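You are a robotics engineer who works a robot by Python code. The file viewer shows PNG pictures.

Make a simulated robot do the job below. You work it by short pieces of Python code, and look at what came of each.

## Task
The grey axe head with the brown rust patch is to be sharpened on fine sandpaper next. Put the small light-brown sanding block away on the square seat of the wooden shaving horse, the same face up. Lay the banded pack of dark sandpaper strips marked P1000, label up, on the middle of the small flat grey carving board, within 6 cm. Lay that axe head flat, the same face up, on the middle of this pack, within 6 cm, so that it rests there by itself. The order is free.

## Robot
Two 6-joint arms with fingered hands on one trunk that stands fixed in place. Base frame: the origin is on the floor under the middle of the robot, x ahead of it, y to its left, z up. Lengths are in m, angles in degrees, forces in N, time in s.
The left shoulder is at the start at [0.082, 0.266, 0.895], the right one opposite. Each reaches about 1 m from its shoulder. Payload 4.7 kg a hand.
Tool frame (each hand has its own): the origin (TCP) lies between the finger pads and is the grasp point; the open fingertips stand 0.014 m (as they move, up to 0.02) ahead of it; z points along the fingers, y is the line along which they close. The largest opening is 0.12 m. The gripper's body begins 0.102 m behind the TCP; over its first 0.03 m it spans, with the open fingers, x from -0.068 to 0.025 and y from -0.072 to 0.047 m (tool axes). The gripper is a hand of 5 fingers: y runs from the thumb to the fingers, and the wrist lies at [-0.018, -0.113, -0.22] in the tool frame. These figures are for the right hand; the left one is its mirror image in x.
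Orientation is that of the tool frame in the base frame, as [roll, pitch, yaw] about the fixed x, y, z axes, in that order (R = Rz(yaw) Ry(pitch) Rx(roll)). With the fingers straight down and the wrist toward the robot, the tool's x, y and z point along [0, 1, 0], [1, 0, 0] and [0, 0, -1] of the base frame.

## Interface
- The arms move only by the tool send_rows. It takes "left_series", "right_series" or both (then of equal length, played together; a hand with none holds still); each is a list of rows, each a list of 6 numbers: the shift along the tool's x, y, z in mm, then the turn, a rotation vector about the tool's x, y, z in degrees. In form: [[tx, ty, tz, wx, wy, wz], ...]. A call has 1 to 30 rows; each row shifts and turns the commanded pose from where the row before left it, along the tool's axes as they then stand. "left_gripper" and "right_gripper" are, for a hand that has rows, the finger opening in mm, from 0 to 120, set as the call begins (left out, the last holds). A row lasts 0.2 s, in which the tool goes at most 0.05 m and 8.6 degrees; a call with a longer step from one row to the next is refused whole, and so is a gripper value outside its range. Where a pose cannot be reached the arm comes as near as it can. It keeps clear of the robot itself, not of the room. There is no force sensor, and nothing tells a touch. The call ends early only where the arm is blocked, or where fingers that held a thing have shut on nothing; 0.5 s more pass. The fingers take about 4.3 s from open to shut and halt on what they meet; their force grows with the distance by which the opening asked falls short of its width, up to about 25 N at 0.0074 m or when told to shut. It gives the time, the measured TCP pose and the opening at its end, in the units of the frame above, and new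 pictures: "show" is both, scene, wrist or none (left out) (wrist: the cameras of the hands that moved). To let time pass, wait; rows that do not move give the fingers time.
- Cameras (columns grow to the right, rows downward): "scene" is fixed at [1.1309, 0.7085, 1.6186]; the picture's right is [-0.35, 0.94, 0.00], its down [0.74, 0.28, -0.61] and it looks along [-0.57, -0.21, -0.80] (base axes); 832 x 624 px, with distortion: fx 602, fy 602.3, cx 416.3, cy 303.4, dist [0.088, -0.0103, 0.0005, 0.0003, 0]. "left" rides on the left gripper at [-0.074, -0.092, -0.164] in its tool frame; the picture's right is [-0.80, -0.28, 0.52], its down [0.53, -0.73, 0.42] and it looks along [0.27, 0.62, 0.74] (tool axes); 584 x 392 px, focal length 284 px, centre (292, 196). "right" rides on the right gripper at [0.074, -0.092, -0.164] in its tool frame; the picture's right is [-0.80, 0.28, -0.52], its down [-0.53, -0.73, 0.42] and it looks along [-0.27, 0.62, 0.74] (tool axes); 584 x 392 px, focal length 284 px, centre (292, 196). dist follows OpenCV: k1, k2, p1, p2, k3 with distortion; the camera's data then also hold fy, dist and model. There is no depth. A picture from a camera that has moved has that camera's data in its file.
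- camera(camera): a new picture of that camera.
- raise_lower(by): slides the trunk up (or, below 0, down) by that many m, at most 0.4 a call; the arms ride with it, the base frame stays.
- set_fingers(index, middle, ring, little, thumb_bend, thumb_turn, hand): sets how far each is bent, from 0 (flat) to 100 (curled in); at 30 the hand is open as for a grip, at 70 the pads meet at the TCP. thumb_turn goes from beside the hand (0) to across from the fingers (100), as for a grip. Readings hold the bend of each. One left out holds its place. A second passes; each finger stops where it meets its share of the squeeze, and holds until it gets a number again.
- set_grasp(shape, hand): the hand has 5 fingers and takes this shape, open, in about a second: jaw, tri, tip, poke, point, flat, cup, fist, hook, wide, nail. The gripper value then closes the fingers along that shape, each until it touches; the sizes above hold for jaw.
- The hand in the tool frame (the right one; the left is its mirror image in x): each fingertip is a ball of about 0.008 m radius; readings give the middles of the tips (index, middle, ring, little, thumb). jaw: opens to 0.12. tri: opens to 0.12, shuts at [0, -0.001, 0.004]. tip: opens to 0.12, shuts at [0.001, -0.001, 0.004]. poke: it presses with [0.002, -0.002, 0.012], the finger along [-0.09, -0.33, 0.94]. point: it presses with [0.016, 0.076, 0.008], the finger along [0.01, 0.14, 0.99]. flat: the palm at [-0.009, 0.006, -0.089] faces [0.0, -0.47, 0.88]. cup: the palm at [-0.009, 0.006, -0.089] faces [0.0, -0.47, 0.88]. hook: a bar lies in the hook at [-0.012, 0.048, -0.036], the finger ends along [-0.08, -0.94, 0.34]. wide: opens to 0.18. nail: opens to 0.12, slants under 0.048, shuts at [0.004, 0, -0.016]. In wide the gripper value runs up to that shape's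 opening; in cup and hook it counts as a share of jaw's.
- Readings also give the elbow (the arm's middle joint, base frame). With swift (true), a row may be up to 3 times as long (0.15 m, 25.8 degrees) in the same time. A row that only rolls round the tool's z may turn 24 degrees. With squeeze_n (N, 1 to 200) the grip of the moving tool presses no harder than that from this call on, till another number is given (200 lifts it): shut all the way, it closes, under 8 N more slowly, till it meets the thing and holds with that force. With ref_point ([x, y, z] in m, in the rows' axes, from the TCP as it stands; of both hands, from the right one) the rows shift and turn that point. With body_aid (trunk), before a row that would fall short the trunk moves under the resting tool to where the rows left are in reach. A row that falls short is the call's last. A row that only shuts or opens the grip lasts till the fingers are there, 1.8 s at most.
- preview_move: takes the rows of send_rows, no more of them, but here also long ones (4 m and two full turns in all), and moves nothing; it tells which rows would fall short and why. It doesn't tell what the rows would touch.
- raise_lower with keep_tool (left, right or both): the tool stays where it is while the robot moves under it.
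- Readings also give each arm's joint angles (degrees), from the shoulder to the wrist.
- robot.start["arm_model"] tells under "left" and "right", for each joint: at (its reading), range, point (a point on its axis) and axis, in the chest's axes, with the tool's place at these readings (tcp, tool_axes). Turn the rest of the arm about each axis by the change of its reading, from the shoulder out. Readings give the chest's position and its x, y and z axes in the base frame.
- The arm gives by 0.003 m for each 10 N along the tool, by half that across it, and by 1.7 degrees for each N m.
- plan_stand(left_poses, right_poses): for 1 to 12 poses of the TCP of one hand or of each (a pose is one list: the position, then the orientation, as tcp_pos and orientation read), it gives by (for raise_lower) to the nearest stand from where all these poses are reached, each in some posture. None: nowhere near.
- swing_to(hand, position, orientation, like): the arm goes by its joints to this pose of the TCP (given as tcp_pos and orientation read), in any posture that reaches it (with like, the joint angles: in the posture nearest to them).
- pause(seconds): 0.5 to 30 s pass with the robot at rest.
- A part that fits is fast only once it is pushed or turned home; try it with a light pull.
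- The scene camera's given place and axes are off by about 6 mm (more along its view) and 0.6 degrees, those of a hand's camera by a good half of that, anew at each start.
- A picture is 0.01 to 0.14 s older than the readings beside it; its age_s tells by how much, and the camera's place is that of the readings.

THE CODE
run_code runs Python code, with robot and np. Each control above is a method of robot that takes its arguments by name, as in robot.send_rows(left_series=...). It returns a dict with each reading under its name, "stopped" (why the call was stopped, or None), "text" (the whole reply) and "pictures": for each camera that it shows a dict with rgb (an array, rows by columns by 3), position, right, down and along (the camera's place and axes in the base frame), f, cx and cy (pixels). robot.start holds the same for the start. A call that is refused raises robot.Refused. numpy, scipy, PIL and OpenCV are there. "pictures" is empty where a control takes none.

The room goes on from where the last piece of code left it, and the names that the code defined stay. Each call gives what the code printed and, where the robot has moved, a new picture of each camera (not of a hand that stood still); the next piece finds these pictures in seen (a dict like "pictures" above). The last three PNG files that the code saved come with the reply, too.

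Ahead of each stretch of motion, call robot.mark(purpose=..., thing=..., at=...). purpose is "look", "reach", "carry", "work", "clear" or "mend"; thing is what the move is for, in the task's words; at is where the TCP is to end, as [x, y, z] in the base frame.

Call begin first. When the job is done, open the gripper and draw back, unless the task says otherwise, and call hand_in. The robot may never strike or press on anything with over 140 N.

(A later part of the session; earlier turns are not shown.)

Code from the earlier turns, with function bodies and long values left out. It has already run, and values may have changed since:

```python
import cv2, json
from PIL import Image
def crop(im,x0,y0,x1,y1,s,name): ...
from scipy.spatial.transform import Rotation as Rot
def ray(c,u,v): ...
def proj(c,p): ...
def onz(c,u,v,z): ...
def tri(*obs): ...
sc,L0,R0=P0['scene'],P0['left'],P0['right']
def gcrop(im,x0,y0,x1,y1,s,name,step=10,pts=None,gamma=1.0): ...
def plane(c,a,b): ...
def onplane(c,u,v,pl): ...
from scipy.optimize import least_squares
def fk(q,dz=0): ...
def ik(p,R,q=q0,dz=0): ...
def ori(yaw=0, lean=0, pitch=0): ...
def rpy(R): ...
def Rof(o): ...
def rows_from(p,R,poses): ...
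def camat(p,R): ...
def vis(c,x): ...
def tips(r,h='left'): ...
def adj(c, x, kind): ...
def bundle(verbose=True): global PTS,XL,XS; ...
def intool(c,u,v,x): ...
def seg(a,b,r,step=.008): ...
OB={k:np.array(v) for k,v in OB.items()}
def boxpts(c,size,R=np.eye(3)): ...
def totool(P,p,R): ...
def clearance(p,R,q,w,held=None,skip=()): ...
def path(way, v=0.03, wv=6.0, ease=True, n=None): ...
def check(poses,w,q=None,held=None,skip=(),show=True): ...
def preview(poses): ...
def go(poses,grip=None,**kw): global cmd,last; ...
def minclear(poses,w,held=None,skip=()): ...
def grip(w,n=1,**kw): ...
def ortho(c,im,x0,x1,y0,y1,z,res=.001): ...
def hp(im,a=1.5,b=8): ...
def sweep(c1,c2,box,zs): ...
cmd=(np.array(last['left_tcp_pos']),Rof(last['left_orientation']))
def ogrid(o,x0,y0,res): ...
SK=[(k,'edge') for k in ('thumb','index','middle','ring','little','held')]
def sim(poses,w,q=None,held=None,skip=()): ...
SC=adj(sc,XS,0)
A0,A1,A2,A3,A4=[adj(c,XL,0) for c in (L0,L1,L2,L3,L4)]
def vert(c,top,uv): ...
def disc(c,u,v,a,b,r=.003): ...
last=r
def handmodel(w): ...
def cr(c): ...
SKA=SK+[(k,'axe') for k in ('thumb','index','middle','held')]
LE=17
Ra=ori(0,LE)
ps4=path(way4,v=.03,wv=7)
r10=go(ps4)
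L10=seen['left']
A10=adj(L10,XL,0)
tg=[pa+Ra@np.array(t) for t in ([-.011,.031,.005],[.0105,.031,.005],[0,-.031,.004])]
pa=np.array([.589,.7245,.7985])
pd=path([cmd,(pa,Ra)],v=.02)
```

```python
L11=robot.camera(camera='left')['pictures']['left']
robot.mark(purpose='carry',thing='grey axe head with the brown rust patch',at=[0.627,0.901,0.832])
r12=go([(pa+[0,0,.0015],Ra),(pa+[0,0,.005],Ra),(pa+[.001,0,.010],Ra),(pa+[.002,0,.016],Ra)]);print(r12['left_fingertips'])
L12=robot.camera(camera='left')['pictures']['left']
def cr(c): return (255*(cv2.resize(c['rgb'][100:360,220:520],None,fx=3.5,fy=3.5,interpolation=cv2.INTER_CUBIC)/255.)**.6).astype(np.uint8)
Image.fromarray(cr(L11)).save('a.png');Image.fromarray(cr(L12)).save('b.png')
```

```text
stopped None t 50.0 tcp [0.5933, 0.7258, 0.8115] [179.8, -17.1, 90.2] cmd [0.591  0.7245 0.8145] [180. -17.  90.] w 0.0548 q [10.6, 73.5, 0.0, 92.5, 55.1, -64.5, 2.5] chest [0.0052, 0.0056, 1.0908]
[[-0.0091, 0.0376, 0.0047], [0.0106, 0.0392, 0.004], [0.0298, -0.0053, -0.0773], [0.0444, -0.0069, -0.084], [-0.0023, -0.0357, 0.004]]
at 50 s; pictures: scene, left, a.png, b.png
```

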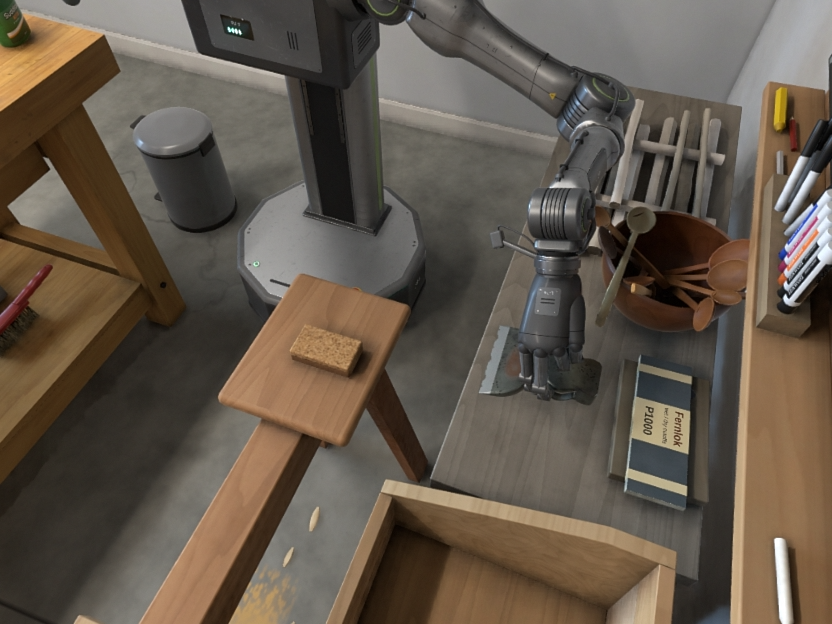

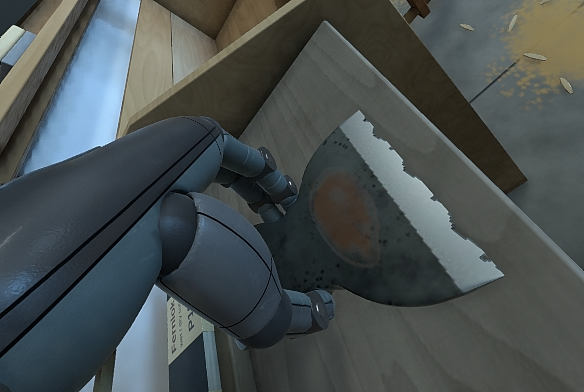

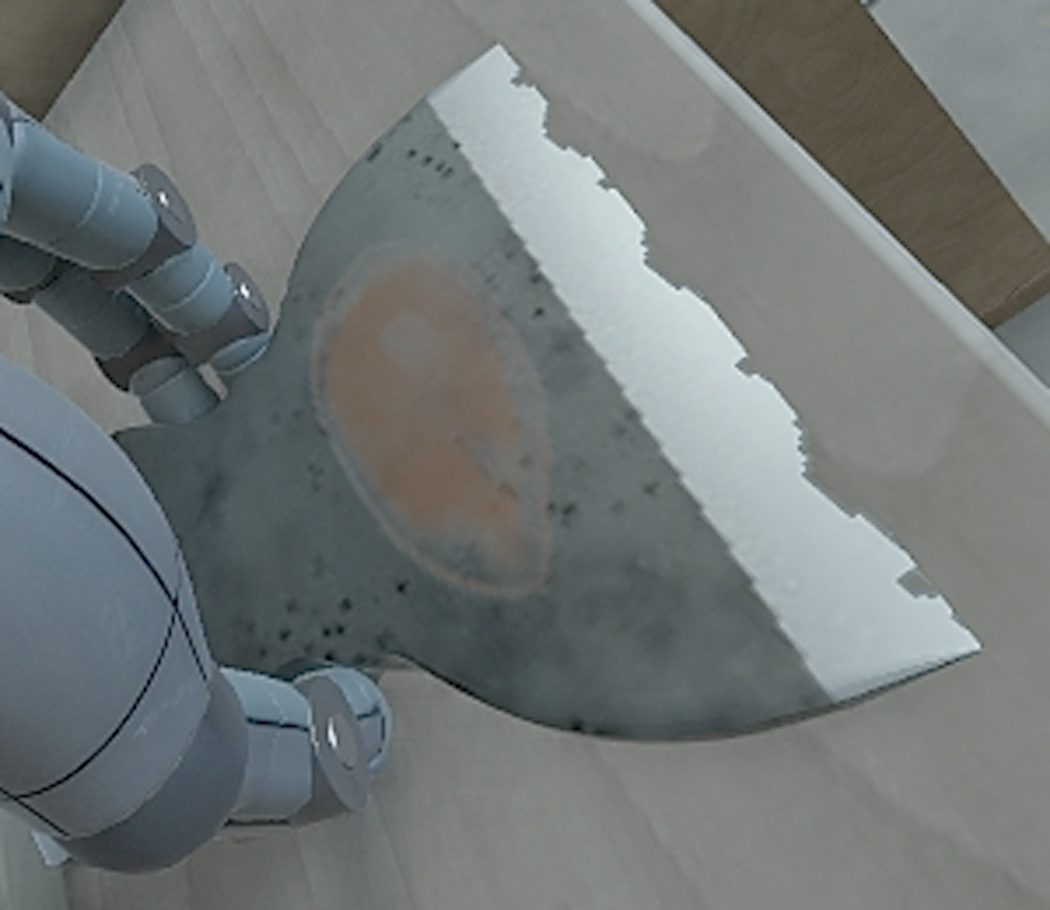

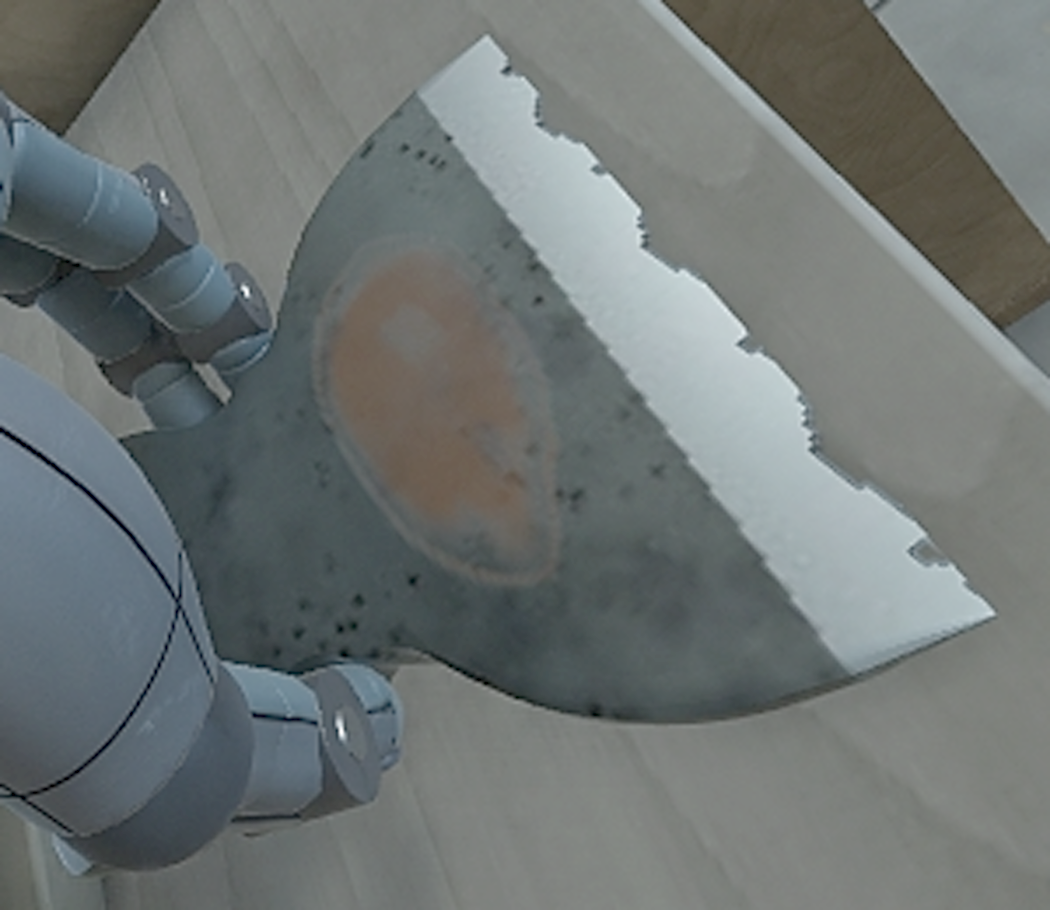

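```python
A11,A12=adj(L11,XL,0),adj(L12,XL,0)
def uv_(X,Y): return np.array([220+X/3.5-.5,100+Y/3.5-.5])
fa=[(499,44,.7828),(981,650,.7822),(428,100,.789),(833,702,.788),(409,338,.796),(402,588,.8025),(346,605,.807),(284,635,.809),(539,313,.7895)]
fb=[(488,34),(996,614),(419,92),(851,675),(411,333),(413,580),(358,600),(298,633),(538,301)]
M=np.array([onz(A11,*uv_(X,Y),z) for X,Y,z in fa]);print(M)
C0=np.array([.59,.725,.796])
def fitaxe(A,uvs,guess):
    def f(x): return np.concatenate([(proj(A,Rot.from_rotvec(x[3:]).apply(M-C0)+C0+x[:3])-uvs).ravel()])
    s=least_squares(f,guess);print('shift',s.x[:3],'rpy',Rot.from_rotvec(s.x[3:]).as_euler('xyz',degrees=True),'rms',np.sqrt((s.fun**2).mean()));return s.x
xa=fitaxe(A12,np.array([uv_(*a) for a in fb]),np.zeros(6))
print(A12['position']-A11['position'])
AXE=OB.pop('axe');AXE=np.vstack([AXE,np.c_[AXE[:,:2],np.full(len(AXE),.781),AXE[:,3]]])
Wd=AXE.copy();Wd[:,:3]=Rot.from_rotvec(xa[3:]).apply(AXE[:,:3]-C0)+C0+xa[:3]
helda=totool(Wd,*cmd)
Rz=Rot.from_euler('z',2.8,degrees=True).as_matrix()
OB['pack']=np.array(sum([seg(np.array([.629,.901,.814])+Rz@[-.114,y,0],np.array([.629,.901,.814])+Rz@[.114,y,0],0,.004) for y in np.linspace(-.038,.038,15)],[]))
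SKB=SK
for yaw in (66,70,74):
    Rf=ori(yaw,LE);pf=np.array([.628,.900,.8325])
    way5=[cmd,([.615,.728,.842],ori(10,LE)),([.652,.755,.856],ori(34,LE)),([.655,.82,.856],ori(57,LE)),([.638,.88,.853],ori(yaw-2,LE)),(pf+[0,0,.012],Rf)]
    ps5=path(way5,v=.018,wv=4.5);sim(ps5,.058,held=helda,skip=SKB+[(k,'pack') for k in ('held','index','middle','thumb')]);preview(ps5+[(pf,Rf)])
    if yaw==70: check(ps5+[(pf,Rf)],.058,held=helda,skip=SKB)
```

```text
[[0.6585 0.6364 0.7828]
 [0.5227 0.6369 0.7822]
 [0.6561 0.6533 0.789 ]
 [0.5242 0.6538 0.788 ]
 [0.6076 0.6792 0.796 ]
 [0.5652 0.6982 0.8025]
 [0.5666 0.7068 0.807 ]
 [0.5684 0.7203 0.809 ]
 [0.5972 0.6579 0.7895]]
shift [ 0.0003 -0.0004  0.012 ] rpy [-2.0045 -0.3165  2.0219] rms 0.24807831157579638
[0.002  0.0011 0.0142]
n 20 err 0.000 j6 -92 [(0.024, 'forearm', 'small'), (0.026, 'little', 'lying'), (0.027, 'elbow', 'small'), (0.029, 'palm', 'tray'), (0.039, 'palm', 'lying')]
every row is in reach
left fingertips at the last pose, as now bent (base frame): [[0.652, 0.931, 0.825], [0.635, 0.94, 0.832], [0.621, 0.898, 0.916], [0.61, 0.9, 0.926], [0.615, 0.867, 0.828]]
n 20 err 0.000 j6 -92 [(0.024, 'forearm', 'small'), (0.026, 'little', 'lying'), (0.027, 'elbow', 'small'), (0.029, 'palm', 'tray'), (0.039, 'palm', 'lying')]
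every row is in reach
left fingertips at the last pose, as now bent (base frame): [[0.65, 0.933, 0.825], [0.632, 0.94, 0.832], [0.621, 0.897, 0.916], [0.61, 0.899, 0.926], [0.617, 0.866, 0.828]]
[0.595 0.725 0.82 ] [ 12.  73.  92.  54. -67.   3.]  [(0.026, 'little', 'lying'), (0.031, 'forearm', 'small')]
[0.603 0.726 0.83 ] [ 15.  72.  91.  52. -70.   6.]  [(0.03, 'little', 'lying'), (0.032, 'forearm', 'small')]
[0.613 0.727 0.841] [ 18.  70.  90.  48. -75.   9.]  [(0.032, 'forearm', 'small'), (0.037, 'little', 'lying')]
[0.621 0.73  0.845] [ 21.  68.  89.  44. -78.  11.]  [(0.028, 'forearm', 'small'), (0.042, 'elbow', 'rack')]
[0.63  0.734 0.849] [ 24.  66.  87.  40. -81.  13.]  [(0.024, 'forearm', 'small'), (0.04, 'elbow', 'rack')]
[0.638 0.738 0.852] [ 27.  64.  85.  36. -84.  15.]  [(0.025, 'forearm', 'small'), (0.038, 'elbow', 'small')]
[0.645 0.744 0.854] [ 30.  63.  82.  32. -86.  17.]  [(0.029, 'forearm', 'small'), (0.032, 'elbow', 'small')]
[0.65  0.75  0.856] [ 32.  61.  80.  29. -88.  19.]  [(0.029, 'elbow', 'small'), (0.034, 'held', 'pack')]
[0.652 0.757 0.856] [ 34.  60.  77.  26. -90.  21.]  [(0.027, 'elbow', 'small'), (0.03, 'held', 'pack')]
[0.653 0.766 0.856] [ 35.  59.  75.  23. -91.  22.]  [(0.025, 'held', 'pack'), (0.027, 'elbow', 'small')]
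[0.654 0.777 0.856] [ 37.  59.  71.  20. -91.  24.]  [(0.02, 'held', 'pack'), (0.028, 'elbow', 'small')]
[0.654 0.79  0.856] [ 39.  58.  67.  17. -92.  26.]  [(0.018, 'held', 'pack'), (0.029, 'elbow', 'small')]
[0.655 0.804 0.856] [ 41.  58.  63.  14. -91.  27.]  [(0.018, 'held', 'pack'), (0.032, 'elbow', 'small')]
[0.655 0.819 0.856] [ 44.  57.  58.  11. -91.  28.]  [(0.018, 'held', 'pack'), (0.032, 'index', 'pack')]
[0.653 0.834 0.856] [ 46.  57.  52.   9. -89.  29.]  [(0.018, 'held', 'pack'), (0.027, 'index', 'pack')]
[0.648 0.852 0.855] [ 48.  57.  47.   8. -87.  30.]  [(0.017, 'held', 'pack'), (0.027, 'index', 'pack')]
[0.642 0.869 0.854] [ 50.  58.  41.   6. -85.  31.]  [(0.016, 'held', 'pack'), (0.026, 'index', 'pack')]
[0.636 0.885 0.852] [ 53.  58.  35.   4. -82.  31.]  [(0.014, 'held', 'pack'), (0.024, 'index', 'pack')]
[0.631 0.895 0.847] [ 54.  58.  32.   3. -80.  31.]  [(0.009, 'held', 'pack'), (0.019, 'index', 'pack')]
[0.628 0.9   0.844] [ 54.  58.  30.   3. -79.  31.]  [(0.006, 'held', 'pack'), (0.016, 'index', 'pack')]
[0.628 0.9   0.832] [ 54.  58.  29.   3. -78.  32.]  [(0.001, 'held', 'pack'), (0.004, 'index', 'pack')]
n 20 err 0.000 j6 -92 [(0.024, 'forearm', 'small'), (0.026, 'little', 'lying'), (0.027, 'elbow', 'small'), (0.029, 'palm', 'tray'), (0.039, 'palm', 'lying')]
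every row is in reach
left fingertips at the last pose, as now bent (base frame): [[0.647, 0.934, 0.825], [0.629, 0.94, 0.832], [0.622, 0.897, 0.916], [0.61, 0.898, 0.926], [0.62, 0.865, 0.828]]
at 50 s; pictures: scene
```

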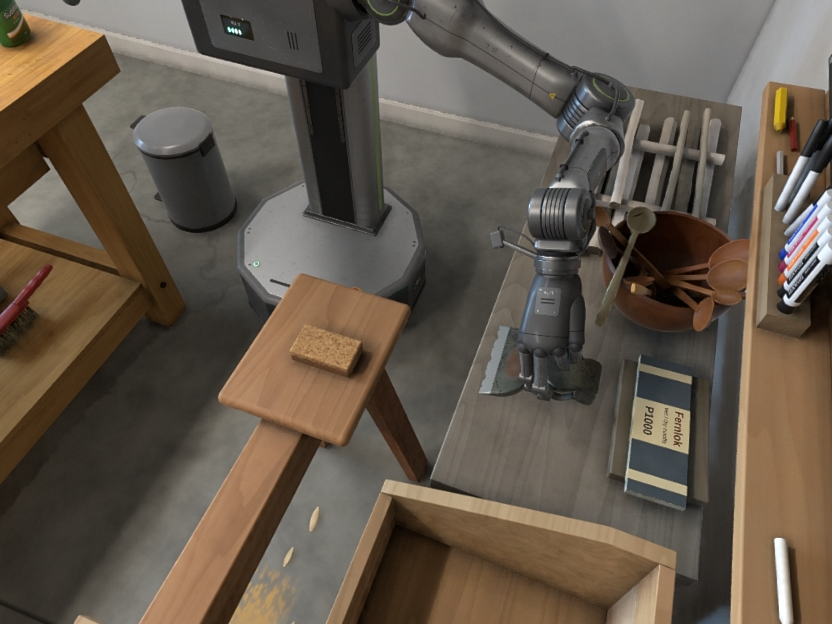

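```python
yaw=72;Rf=ori(yaw,LE);pf=np.array([.628,.900,.8345])
way5=[cmd,([.615,.728,.843],ori(10,LE)),([.652,.755,.858],ori(34,LE)),([.655,.82,.859],ori(57,LE)),([.638,.88,.856],ori(yaw-2,LE)),(pf+[0,0,.014],Rf)]
ps5=path(way5,v=.018,wv=4.5);t=preview(ps5+[(pf,Rf)])
if 'fall short' not in t:
    r13=go(ps5);print(r13['left_fingertips'])
    L13=robot.camera(camera='left')['pictures']['left'];Image.fromarray(cr(L13)).save('a.png')
```

```text
every row is in reach
left fingertips at the last pose, as now bent (base frame): [[0.648, 0.933, 0.827], [0.631, 0.94, 0.834], [0.621, 0.897, 0.918], [0.61, 0.898, 0.928], [0.618, 0.865, 0.83]]
stopped None t 54.7 tcp [0.6311, 0.9023, 0.8478] [179.8, -16.8, 161.9] cmd [0.628  0.9    0.8485] [180. -17. 162.] w 0.0542 q [56.3, 58.0, 0.0, 27.3, 1.0, -78.6, 32.5] chest [0.0073, 0.0056, 1.0917]
[[-0.0091, 0.0376, 0.0047], [0.0093, 0.0395, 0.0053], [0.0298, -0.0053, -0.0773], [0.0444, -0.0069, -0.084], [-0.0007, -0.0363, 0.0031]]
at 55 s; pictures: scene, left, a.png
```

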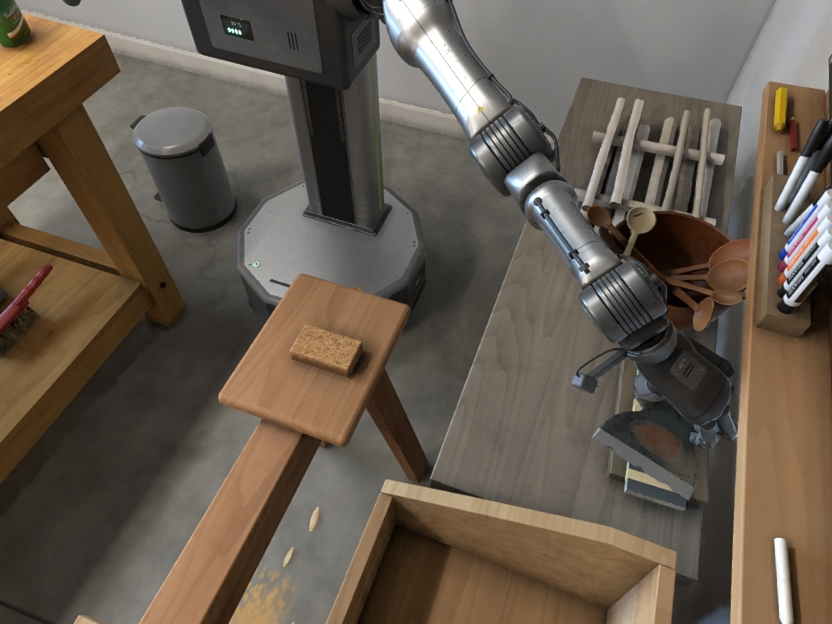

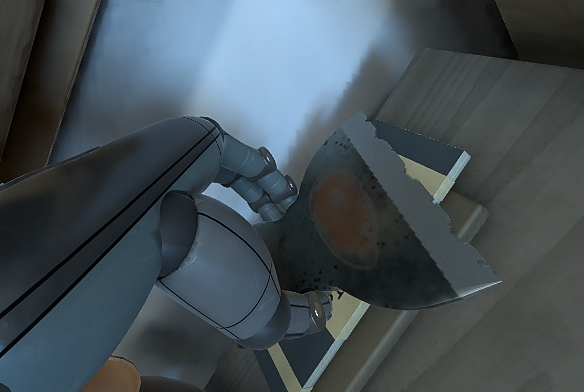

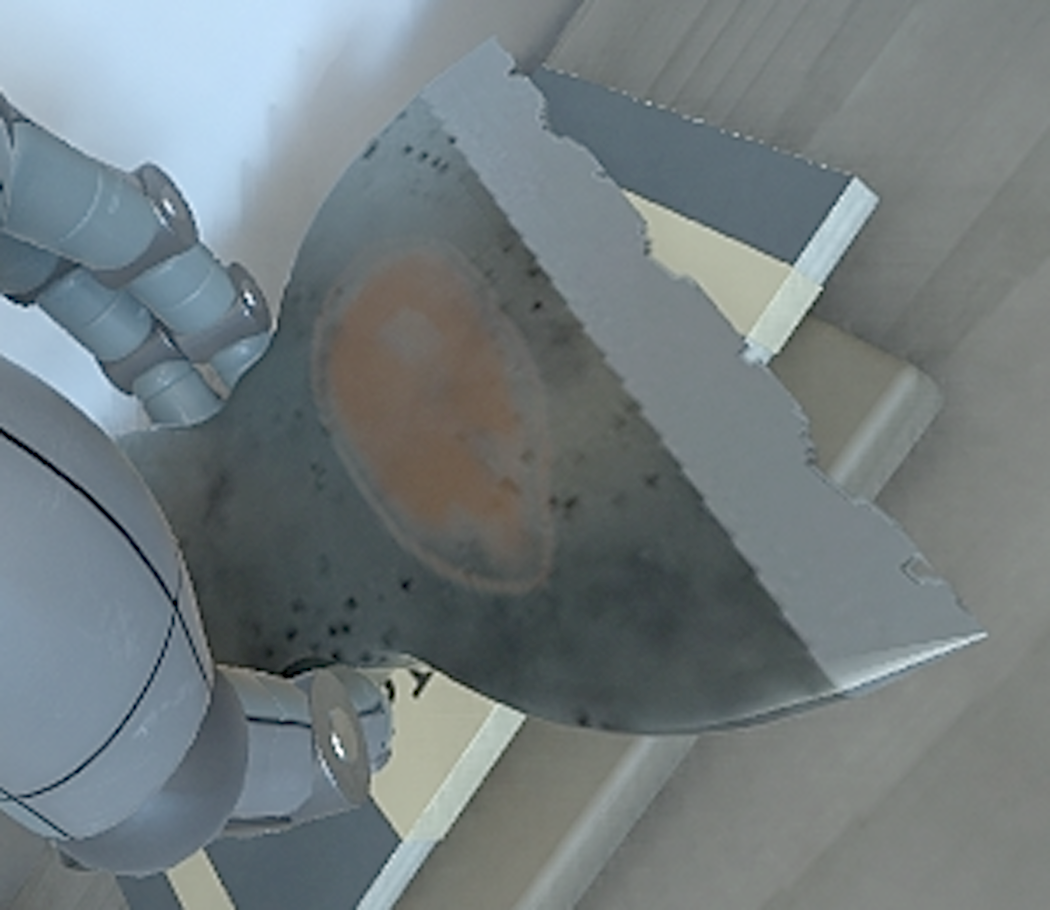

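```python
A13=adj(L13,XL,0)
fc=[(494,37),(989,633),(423,95),(838,690),(408,334),(406,584),(350,603),(290,635),(537,305)]
xb=fitaxe(A13,np.array([uv_(*a) for a in fc]),np.r_[.04,.176,.05,0,0,1.25])
print('centre',C0+xb[:3],'gap',xb[2]-(.8137-.7805))
print('pack corner',onz(A13,*uv_(857,175),.8137),tri((SC,626,488.5),(A13,*uv_(857,175))))
```

```text
shift [0.0437 0.1747 0.0485] rpy [-2.3205  0.6873 72.836 ] rms 0.1345975148056908
centre [0.6337 0.8997 0.8445] gap 0.01532418237179431
pack corner [0.7447 0.8681 0.8137] (array([0.7446, 0.8679, 0.8142]), [0.0, 0.0])
at 55 s; pictures: none, as the robot has not moved
```

```python
pf=np.array([.624,.9005,.831]);Rf=ori(yaw,LE+1.8)
pd=path([cmd,(pf,Rf)],n=5);t=preview(pd);sim(pd,.09,skip=SKB+[(k,'pack') for k in ('held','index','middle','thumb')])
if 'fall short' not in t:
    go(pd)
    L14=robot.camera(camera='left')['pictures']['left'];Image.fromarray(cr(L14)).save('a.png')
    robot.mark(purpose='clear',thing='grey axe head with the brown rust patch',at=[0.66,0.66,0.93])
    r15=grip(90)
    L15=robot.camera(camera='left')['pictures']['left'];Image.fromarray(cr(L15)).save('b.png')
```

```text
every row is in reach
left fingertips at the last pose, as now bent (base frame): [[0.644, 0.934, 0.824], [0.626, 0.941, 0.83], [0.62, 0.896, 0.915], [0.609, 0.898, 0.925], [0.613, 0.866, 0.829]]
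n 5 err 0.000 j6 -78 [(0.027, 'palm', 'tray'), (0.047, 'forearm', 'stick'), (0.049, 'little', 'tray'), (0.054, 'ring', 'tray'), (0.054, 'wring', 'stick')]
stopped None t 56.2 tcp [0.6285, 0.9025, 0.831] [-180.0, -18.8, 161.8] cmd [0.624  0.9005 0.831 ] [180.  -18.8 162. ] w 0.0531 q [56.7, 57.0, 0.0, 24.3, -0.9, -76.6, 32.4] chest [0.0071, 0.0053, 1.0917]
stopped None t 58.4 tcp [0.6265, 0.9012, 0.8313] [-179.9, -18.8, 161.8] cmd [0.624  0.9005 0.831 ] [180.  -18.8 162. ] w 0.0901 q [57.2, 56.9, 0.0, 23.2, -1.1, -76.1, 32.3] chest [0.0047, 0.0037, 1.0916]
[[-0.011, 0.0528, 0.0055], [0.0099, 0.0544, 0.0039], [0.0288, -0.0077, -0.0659], [0.0426, -0.0097, -0.0741], [-0.0001, -0.055, 0.0047]] [40.0, 40.0, 95.0, 96.0, 40.0, 99.0]
at 58 s; pictures: scene, left, a.png, b.png
```

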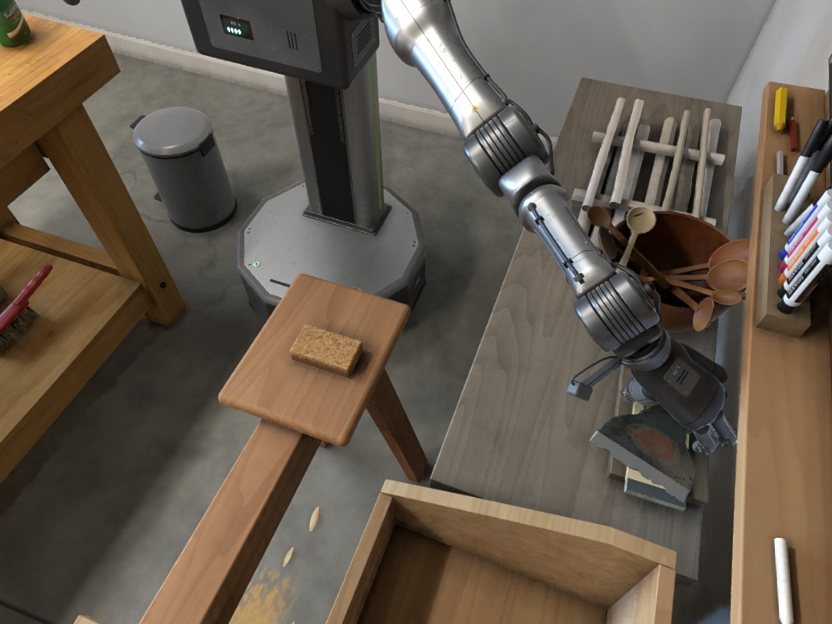

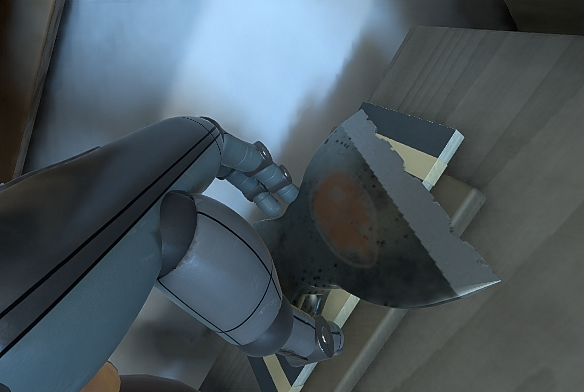

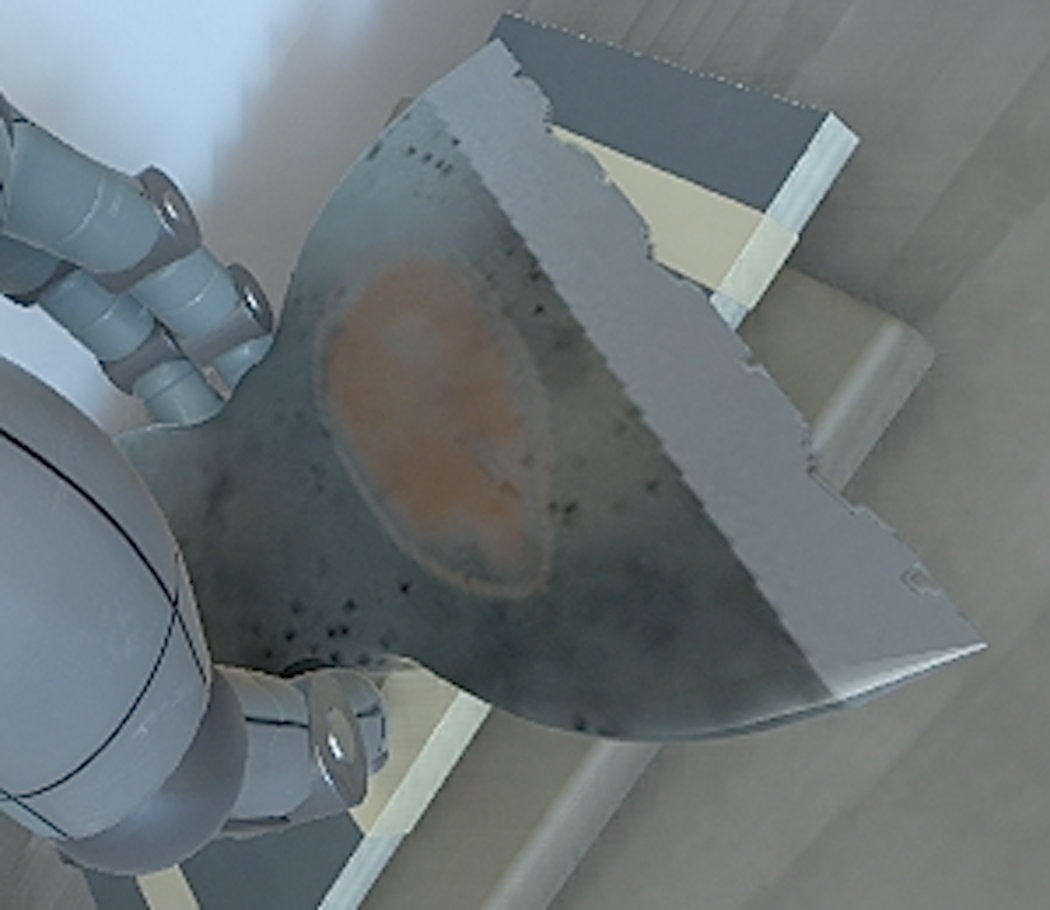

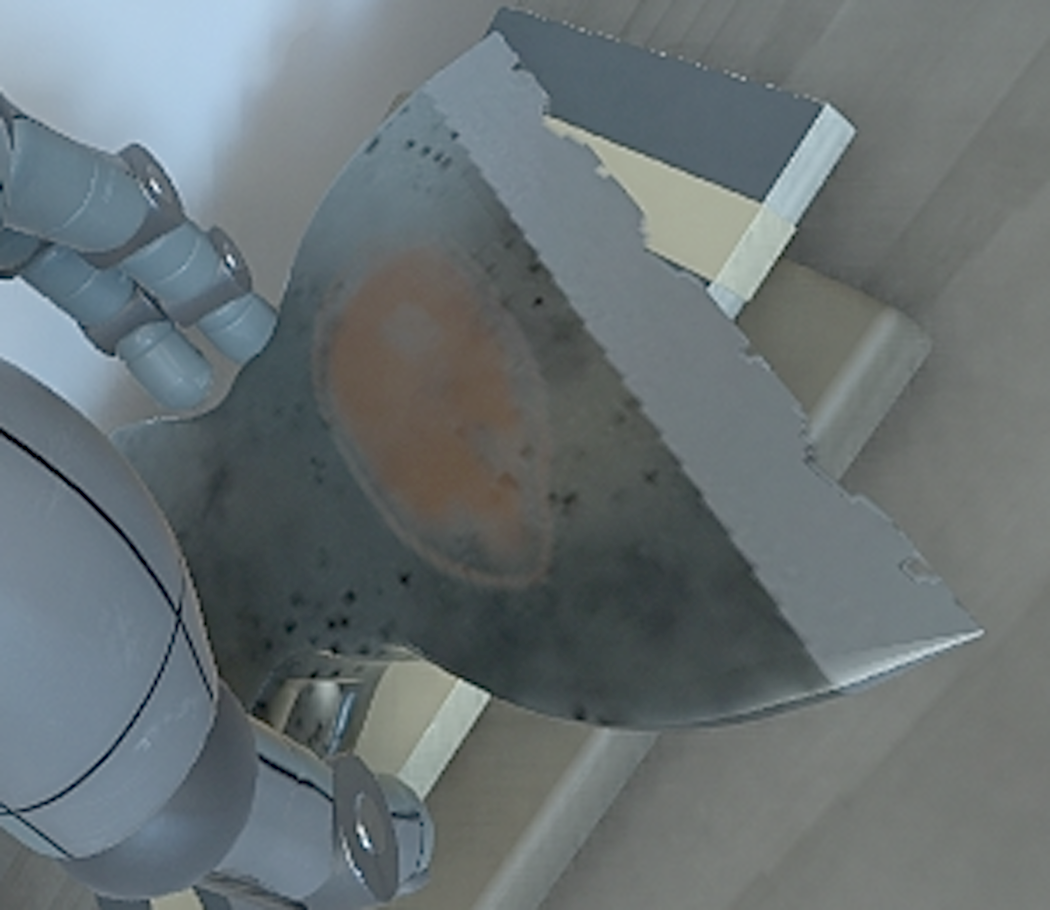

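```python
A15=adj(L15,XL,0)
fd=[(496,31),(984,631),(425,88),(834,688),(408,327),(404,579),(348,597),(289,627),(539,301)]
xc=fitaxe(A15,np.array([uv_(*a) for a in fd]),xb);print('centre',C0+xc[:3])
Wd=AXE.copy();Wd[:,:3]=Rot.from_rotvec(xc[3:]).apply(AXE[:,:3]-C0)+C0+xc[:3];OB['axe']=Wd
way6=[cmd,([.629,.895,.862],ori(72,19,-2)),([.640,.868,.880],ori(70,17,-4)),([.655,.79,.895],ori(60,11,-2)),([.650,.64,.925],ori(38,2,0))]
ps6=path(way6,v=.028);check(ps6,.10,skip=SK);t=preview(ps6)
```

```text
shift [0.0402 0.1759 0.0329] rpy [-0.2121  0.4788 72.104 ] rms 0.21833218222312964
centre [0.6302 0.9009 0.8289]
[0.625 0.9   0.842] [ 56.  57.  27.  -1. -79.  32.]  [(0.01, 'middle', 'axe'), (0.014, 'index', 'axe')]
[0.628 0.896 0.859] [ 55.  58.  32.  -1. -82.  32.]  [(0.013, 'middle', 'axe'), (0.018, 'index', 'axe')]
[0.637 0.878 0.876] [ 51.  58.  43.   2. -87.  33.]  [(0.015, 'palm', 'tray'), (0.02, 'little', 'tray')]
[0.644 0.853 0.884] [ 48.  58.  51.   6. -91.  34.]  [(0.029, 'little', 'tray'), (0.032, 'palm', 'tray')]
[0.651 0.827 0.889] [ 45.  59.  58.  10. -93.  35.]  [(0.037, 'elbow', 'small'), (0.048, 'middle', 'axe')]
[0.655 0.8   0.893] [ 43.  59.  65.  14. -96.  36.]  [(0.032, 'elbow', 'small'), (0.056, 'middle', 'axe')]
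[0.655 0.774 0.898] [ 41.  60.  71.  18. -98.  37.]  [(0.027, 'elbow', 'small'), (0.062, 'middle', 'axe')]
[0.655 0.748 0.903] [ 39.  61.  77.  23. -99.  38.]  [(0.025, 'elbow', 'small'), (0.062, 'elbow', 'dark')]
[0.655 0.721 0.909] [  38.   61.   82.   27. -100.   39.]  [(0.024, 'elbow', 'small'), (0.061, 'elbow', 'dark')]
[0.654 0.695 0.914] [  37.   62.   86.   31. -101.   40.]  [(0.024, 'elbow', 'small'), (0.062, 'elbow', 'dark')]
[0.652 0.668 0.919] [  36.   63.   90.   34. -101.   40.]  [(0.024, 'elbow', 'small'), (0.062, 'elbow', 'dark')]
[0.651 0.649 0.923] [  35.   63.   93.   37. -101.   41.]  [(0.024, 'elbow', 'small'), (0.063, 'elbow', 'dark')]
[0.65  0.64  0.925] [  35.   63.   95.   38. -101.   41.]  [(0.024, 'elbow', 'small'), (0.063, 'elbow', 'dark')]
every row is in reach
left fingertips at the last pose, as now bent (base frame): [[0.698, 0.664, 0.92], [0.687, 0.681, 0.922], [0.628, 0.656, 0.992], [0.618, 0.665, 1.001], [0.607, 0.606, 0.921]]
at 58 s; pictures: scene
```

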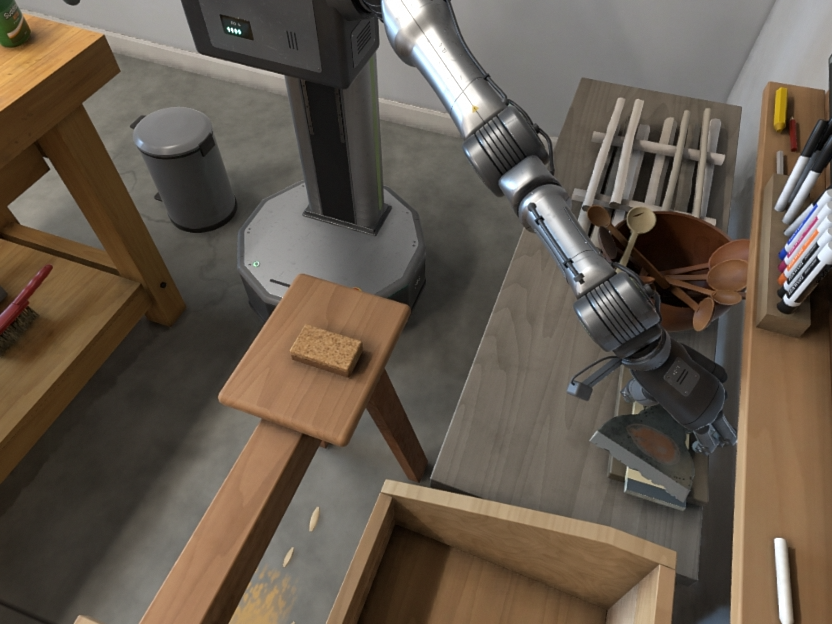

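```python
way6=[cmd,([.629,.896,.859],ori(72,19,-5)),([.640,.868,.874],ori(70,17,-10)),([.657,.79,.895],ori(62,12,-6)),([.660,.64,.93],ori(42,3,0))]
ps6=path(way6,v=.028);fine=path(way6,v=.028,n=50,ease=False);sim(fine,.10,skip=SK);check(fine[:14],.10,skip=SK);t=preview(ps6)
if 'fall short' not in t and minclear(fine,.10,skip=SKA)>.018:
    r16=go(ps6,grip=120)
```

```text
n 50 err 0.000 j6 -105 [(0.009, 'middle', 'axe'), (0.014, 'index', 'axe'), (0.015, 'index', 'pack'), (0.018, 'thumb', 'axe'), (0.018, 'thumb', 'pack')]
[0.625 0.9   0.838] [ 55.  57.  28.  -0. -79.  33.]  [(0.011, 'middle', 'axe'), (0.014, 'index', 'axe')]
[0.626 0.9   0.845] [ 53.  57.  32.  -0. -80.  33.]  [(0.009, 'middle', 'axe'), (0.015, 'index', 'axe')]
[0.627 0.899 0.851] [ 52.  58.  35.  -0. -81.  33.]  [(0.01, 'middle', 'axe'), (0.016, 'index', 'axe')]
[0.628 0.897 0.856] [ 51.  58.  37.  -0. -82.  34.]  [(0.013, 'middle', 'axe'), (0.018, 'index', 'axe')]
[0.629 0.896 0.86 ] [ 50.  58.  39.  -0. -83.  34.]  [(0.016, 'middle', 'axe'), (0.019, 'index', 'axe')]
[0.631 0.893 0.863] [ 49.  58.  42.   0. -84.  35.]  [(0.019, 'palm', 'tray'), (0.02, 'middle', 'axe')]
[0.633 0.888 0.866] [ 48.  58.  45.   1. -85.  35.]  [(0.019, 'palm', 'tray'), (0.022, 'index', 'axe')]
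[0.635 0.882 0.869] [ 46.  58.  49.   1. -86.  36.]  [(0.022, 'palm', 'tray'), (0.024, 'index', 'axe')]
[0.637 0.876 0.871] [ 45.  58.  51.   1. -87.  37.]  [(0.026, 'palm', 'tray'), (0.027, 'index', 'axe')]
[0.639 0.87  0.873] [ 44.  58.  54.   2. -88.  37.]  [(0.03, 'little', 'tray'), (0.031, 'index', 'axe')]
[0.641 0.865 0.875] [ 43.  58.  56.   2. -88.  37.]  [(0.032, 'little', 'tray'), (0.034, 'middle', 'axe')]
[0.642 0.86  0.877] [ 43.  58.  57.   3. -89.  37.]  [(0.034, 'elbow', 'small'), (0.035, 'little', 'tray')]
[0.644 0.854 0.879] [ 43.  58.  58.   4. -90.  37.]  [(0.034, 'elbow', 'small'), (0.038, 'little', 'tray')]
[0.646 0.849 0.88 ] [ 43.  58.  59.   4. -90.  37.]  [(0.034, 'elbow', 'small'), (0.042, 'little', 'tray')]
every row is in reach
left fingertips at the last pose, as now bent (base frame): [[0.707, 0.668, 0.925], [0.694, 0.683, 0.927], [0.638, 0.653, 0.997], [0.627, 0.662, 1.006], [0.62, 0.603, 0.926]]
at 58 s; pictures: scene
```

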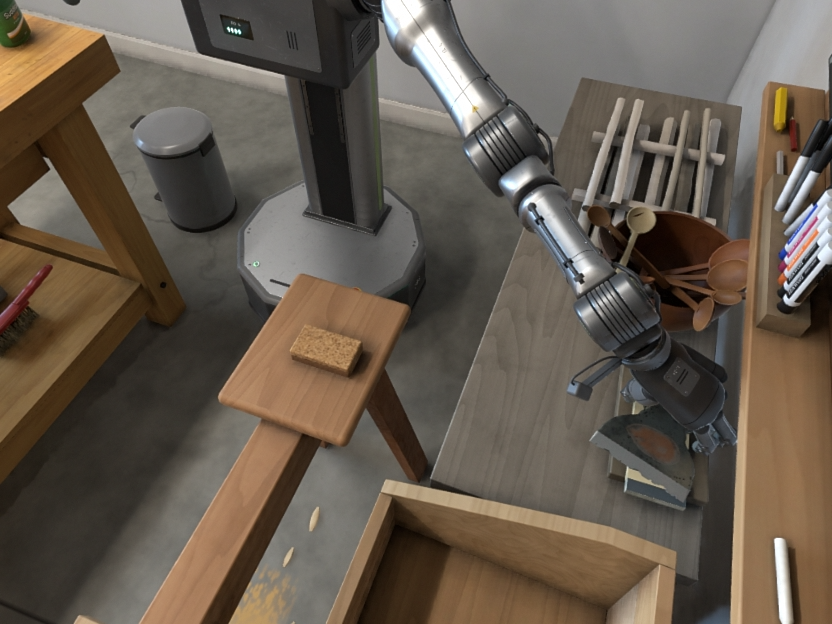

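```python
r16=go(ps6,grip=120)
SF=adj(robot.camera(camera='scene')['pictures']['scene'],XS,0)
gcrop(SF['rgb'],570,335,730,520,6,'a.png',gamma=.7)
a=cv2.resize(sc['rgb'][70:350,560:832],None,fx=2.6,fy=2.6,interpolation=cv2.INTER_CUBIC);b=cv2.resize(SF['rgb'][70:350,560:832],None,fx=2.6,fy=2.6,interpolation=cv2.INTER_CUBIC)
Image.fromarray(np.hstack([a,b])).save('b.png')
```

```text
stopped None t 61.5 tcp [0.6602, 0.6408, 0.9302] [180.0, -3.1, 132.0] cmd [0.66 0.64 0.93] [180.  -3. 132.] w 0.115 q [38.3, 60.4, 0.0, 92.6, 32.8, -104.8, 41.6] chest [0.0044, 0.0033, 1.0916]
at 61 s; pictures: scene, left, a.png, b.png
```

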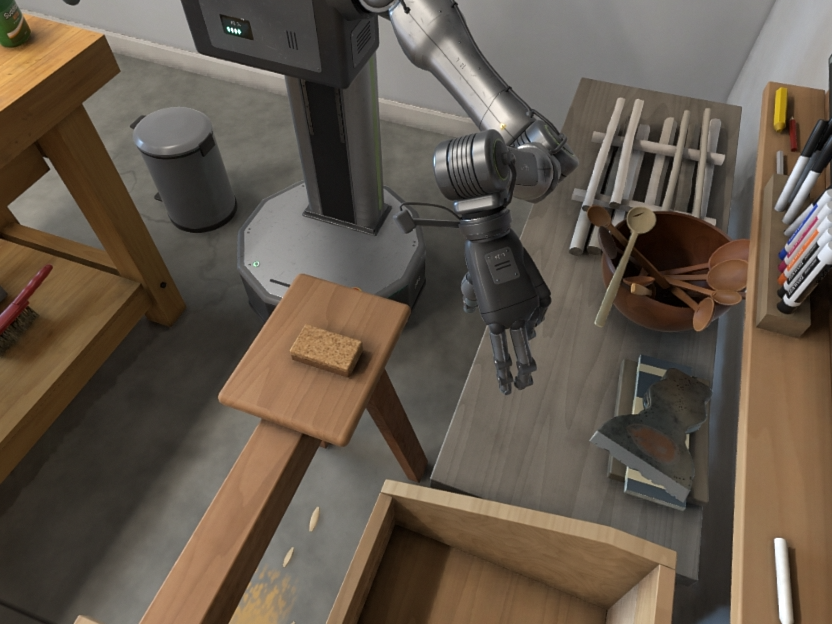

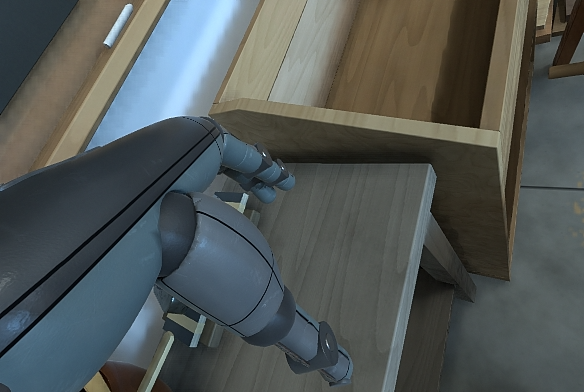

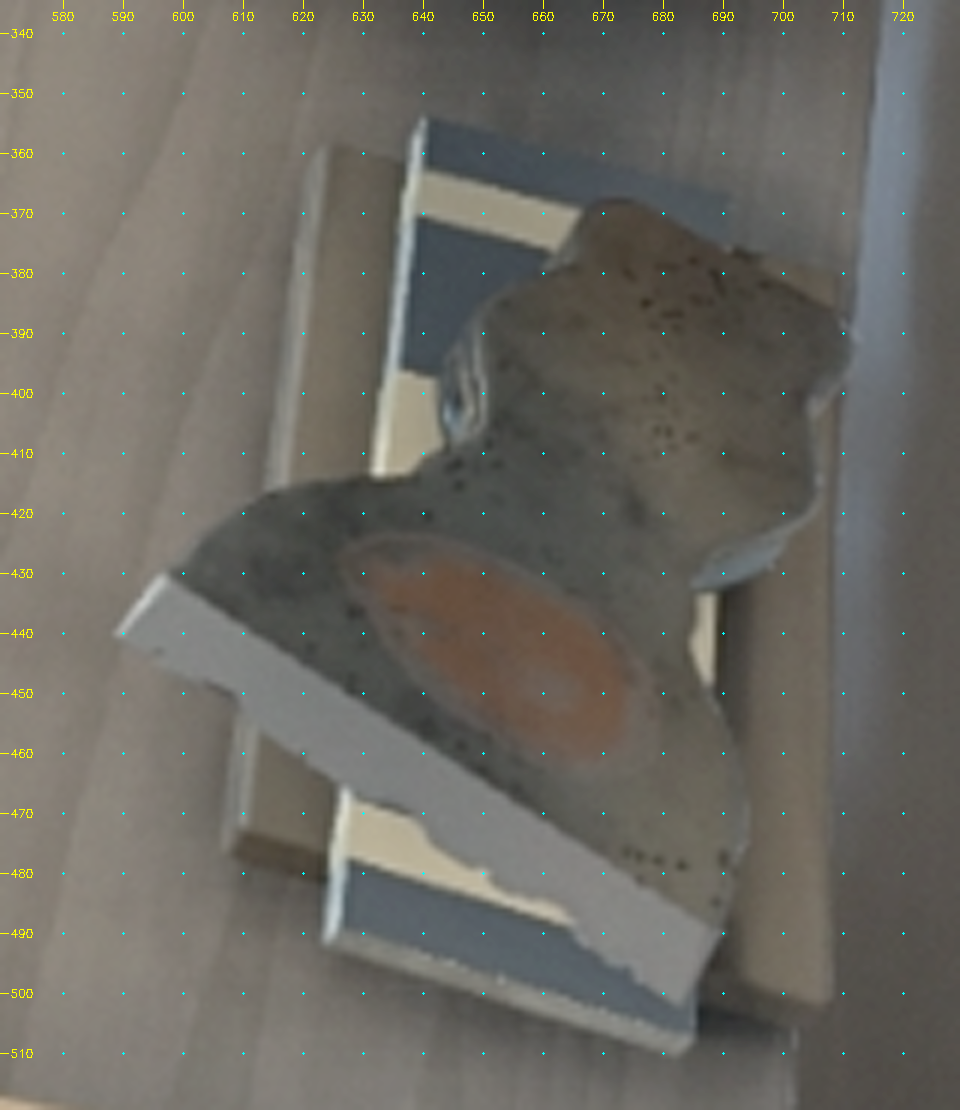

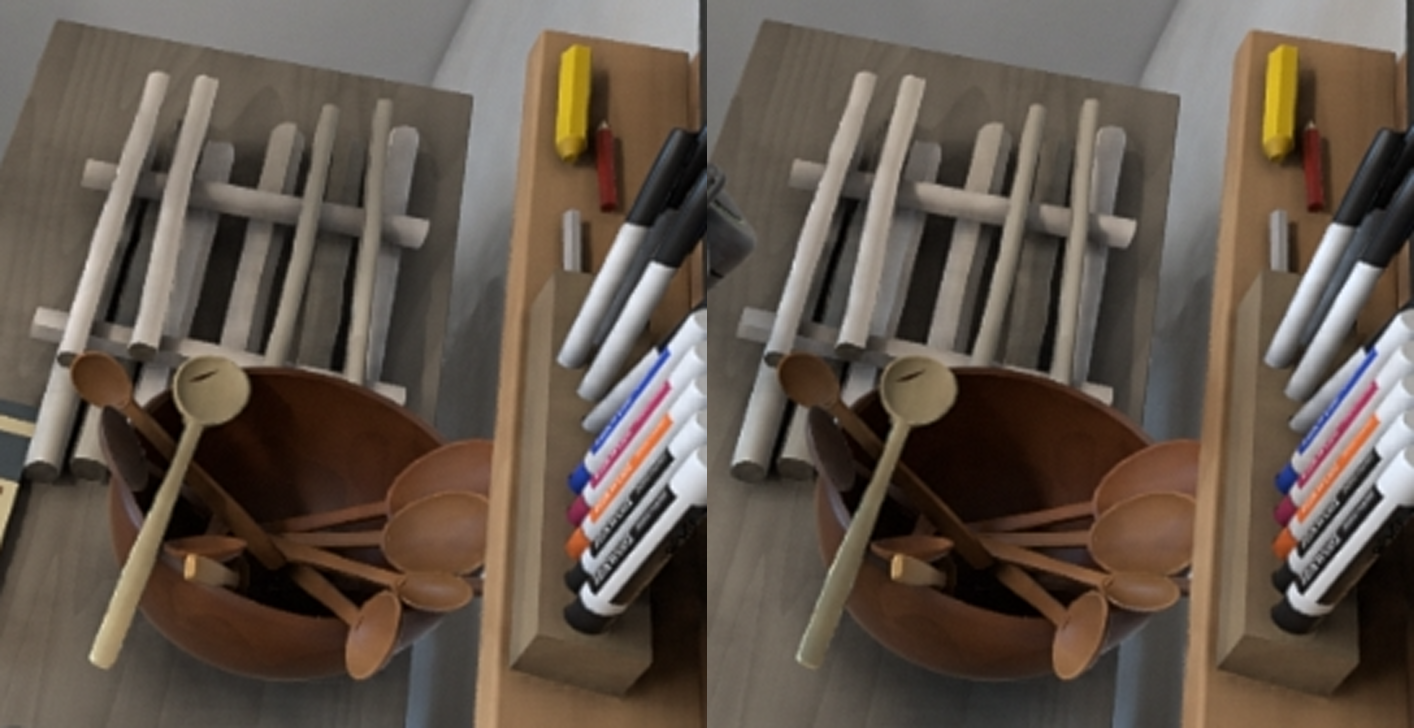

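Request:
hand_in()

```text
Handed in.
```

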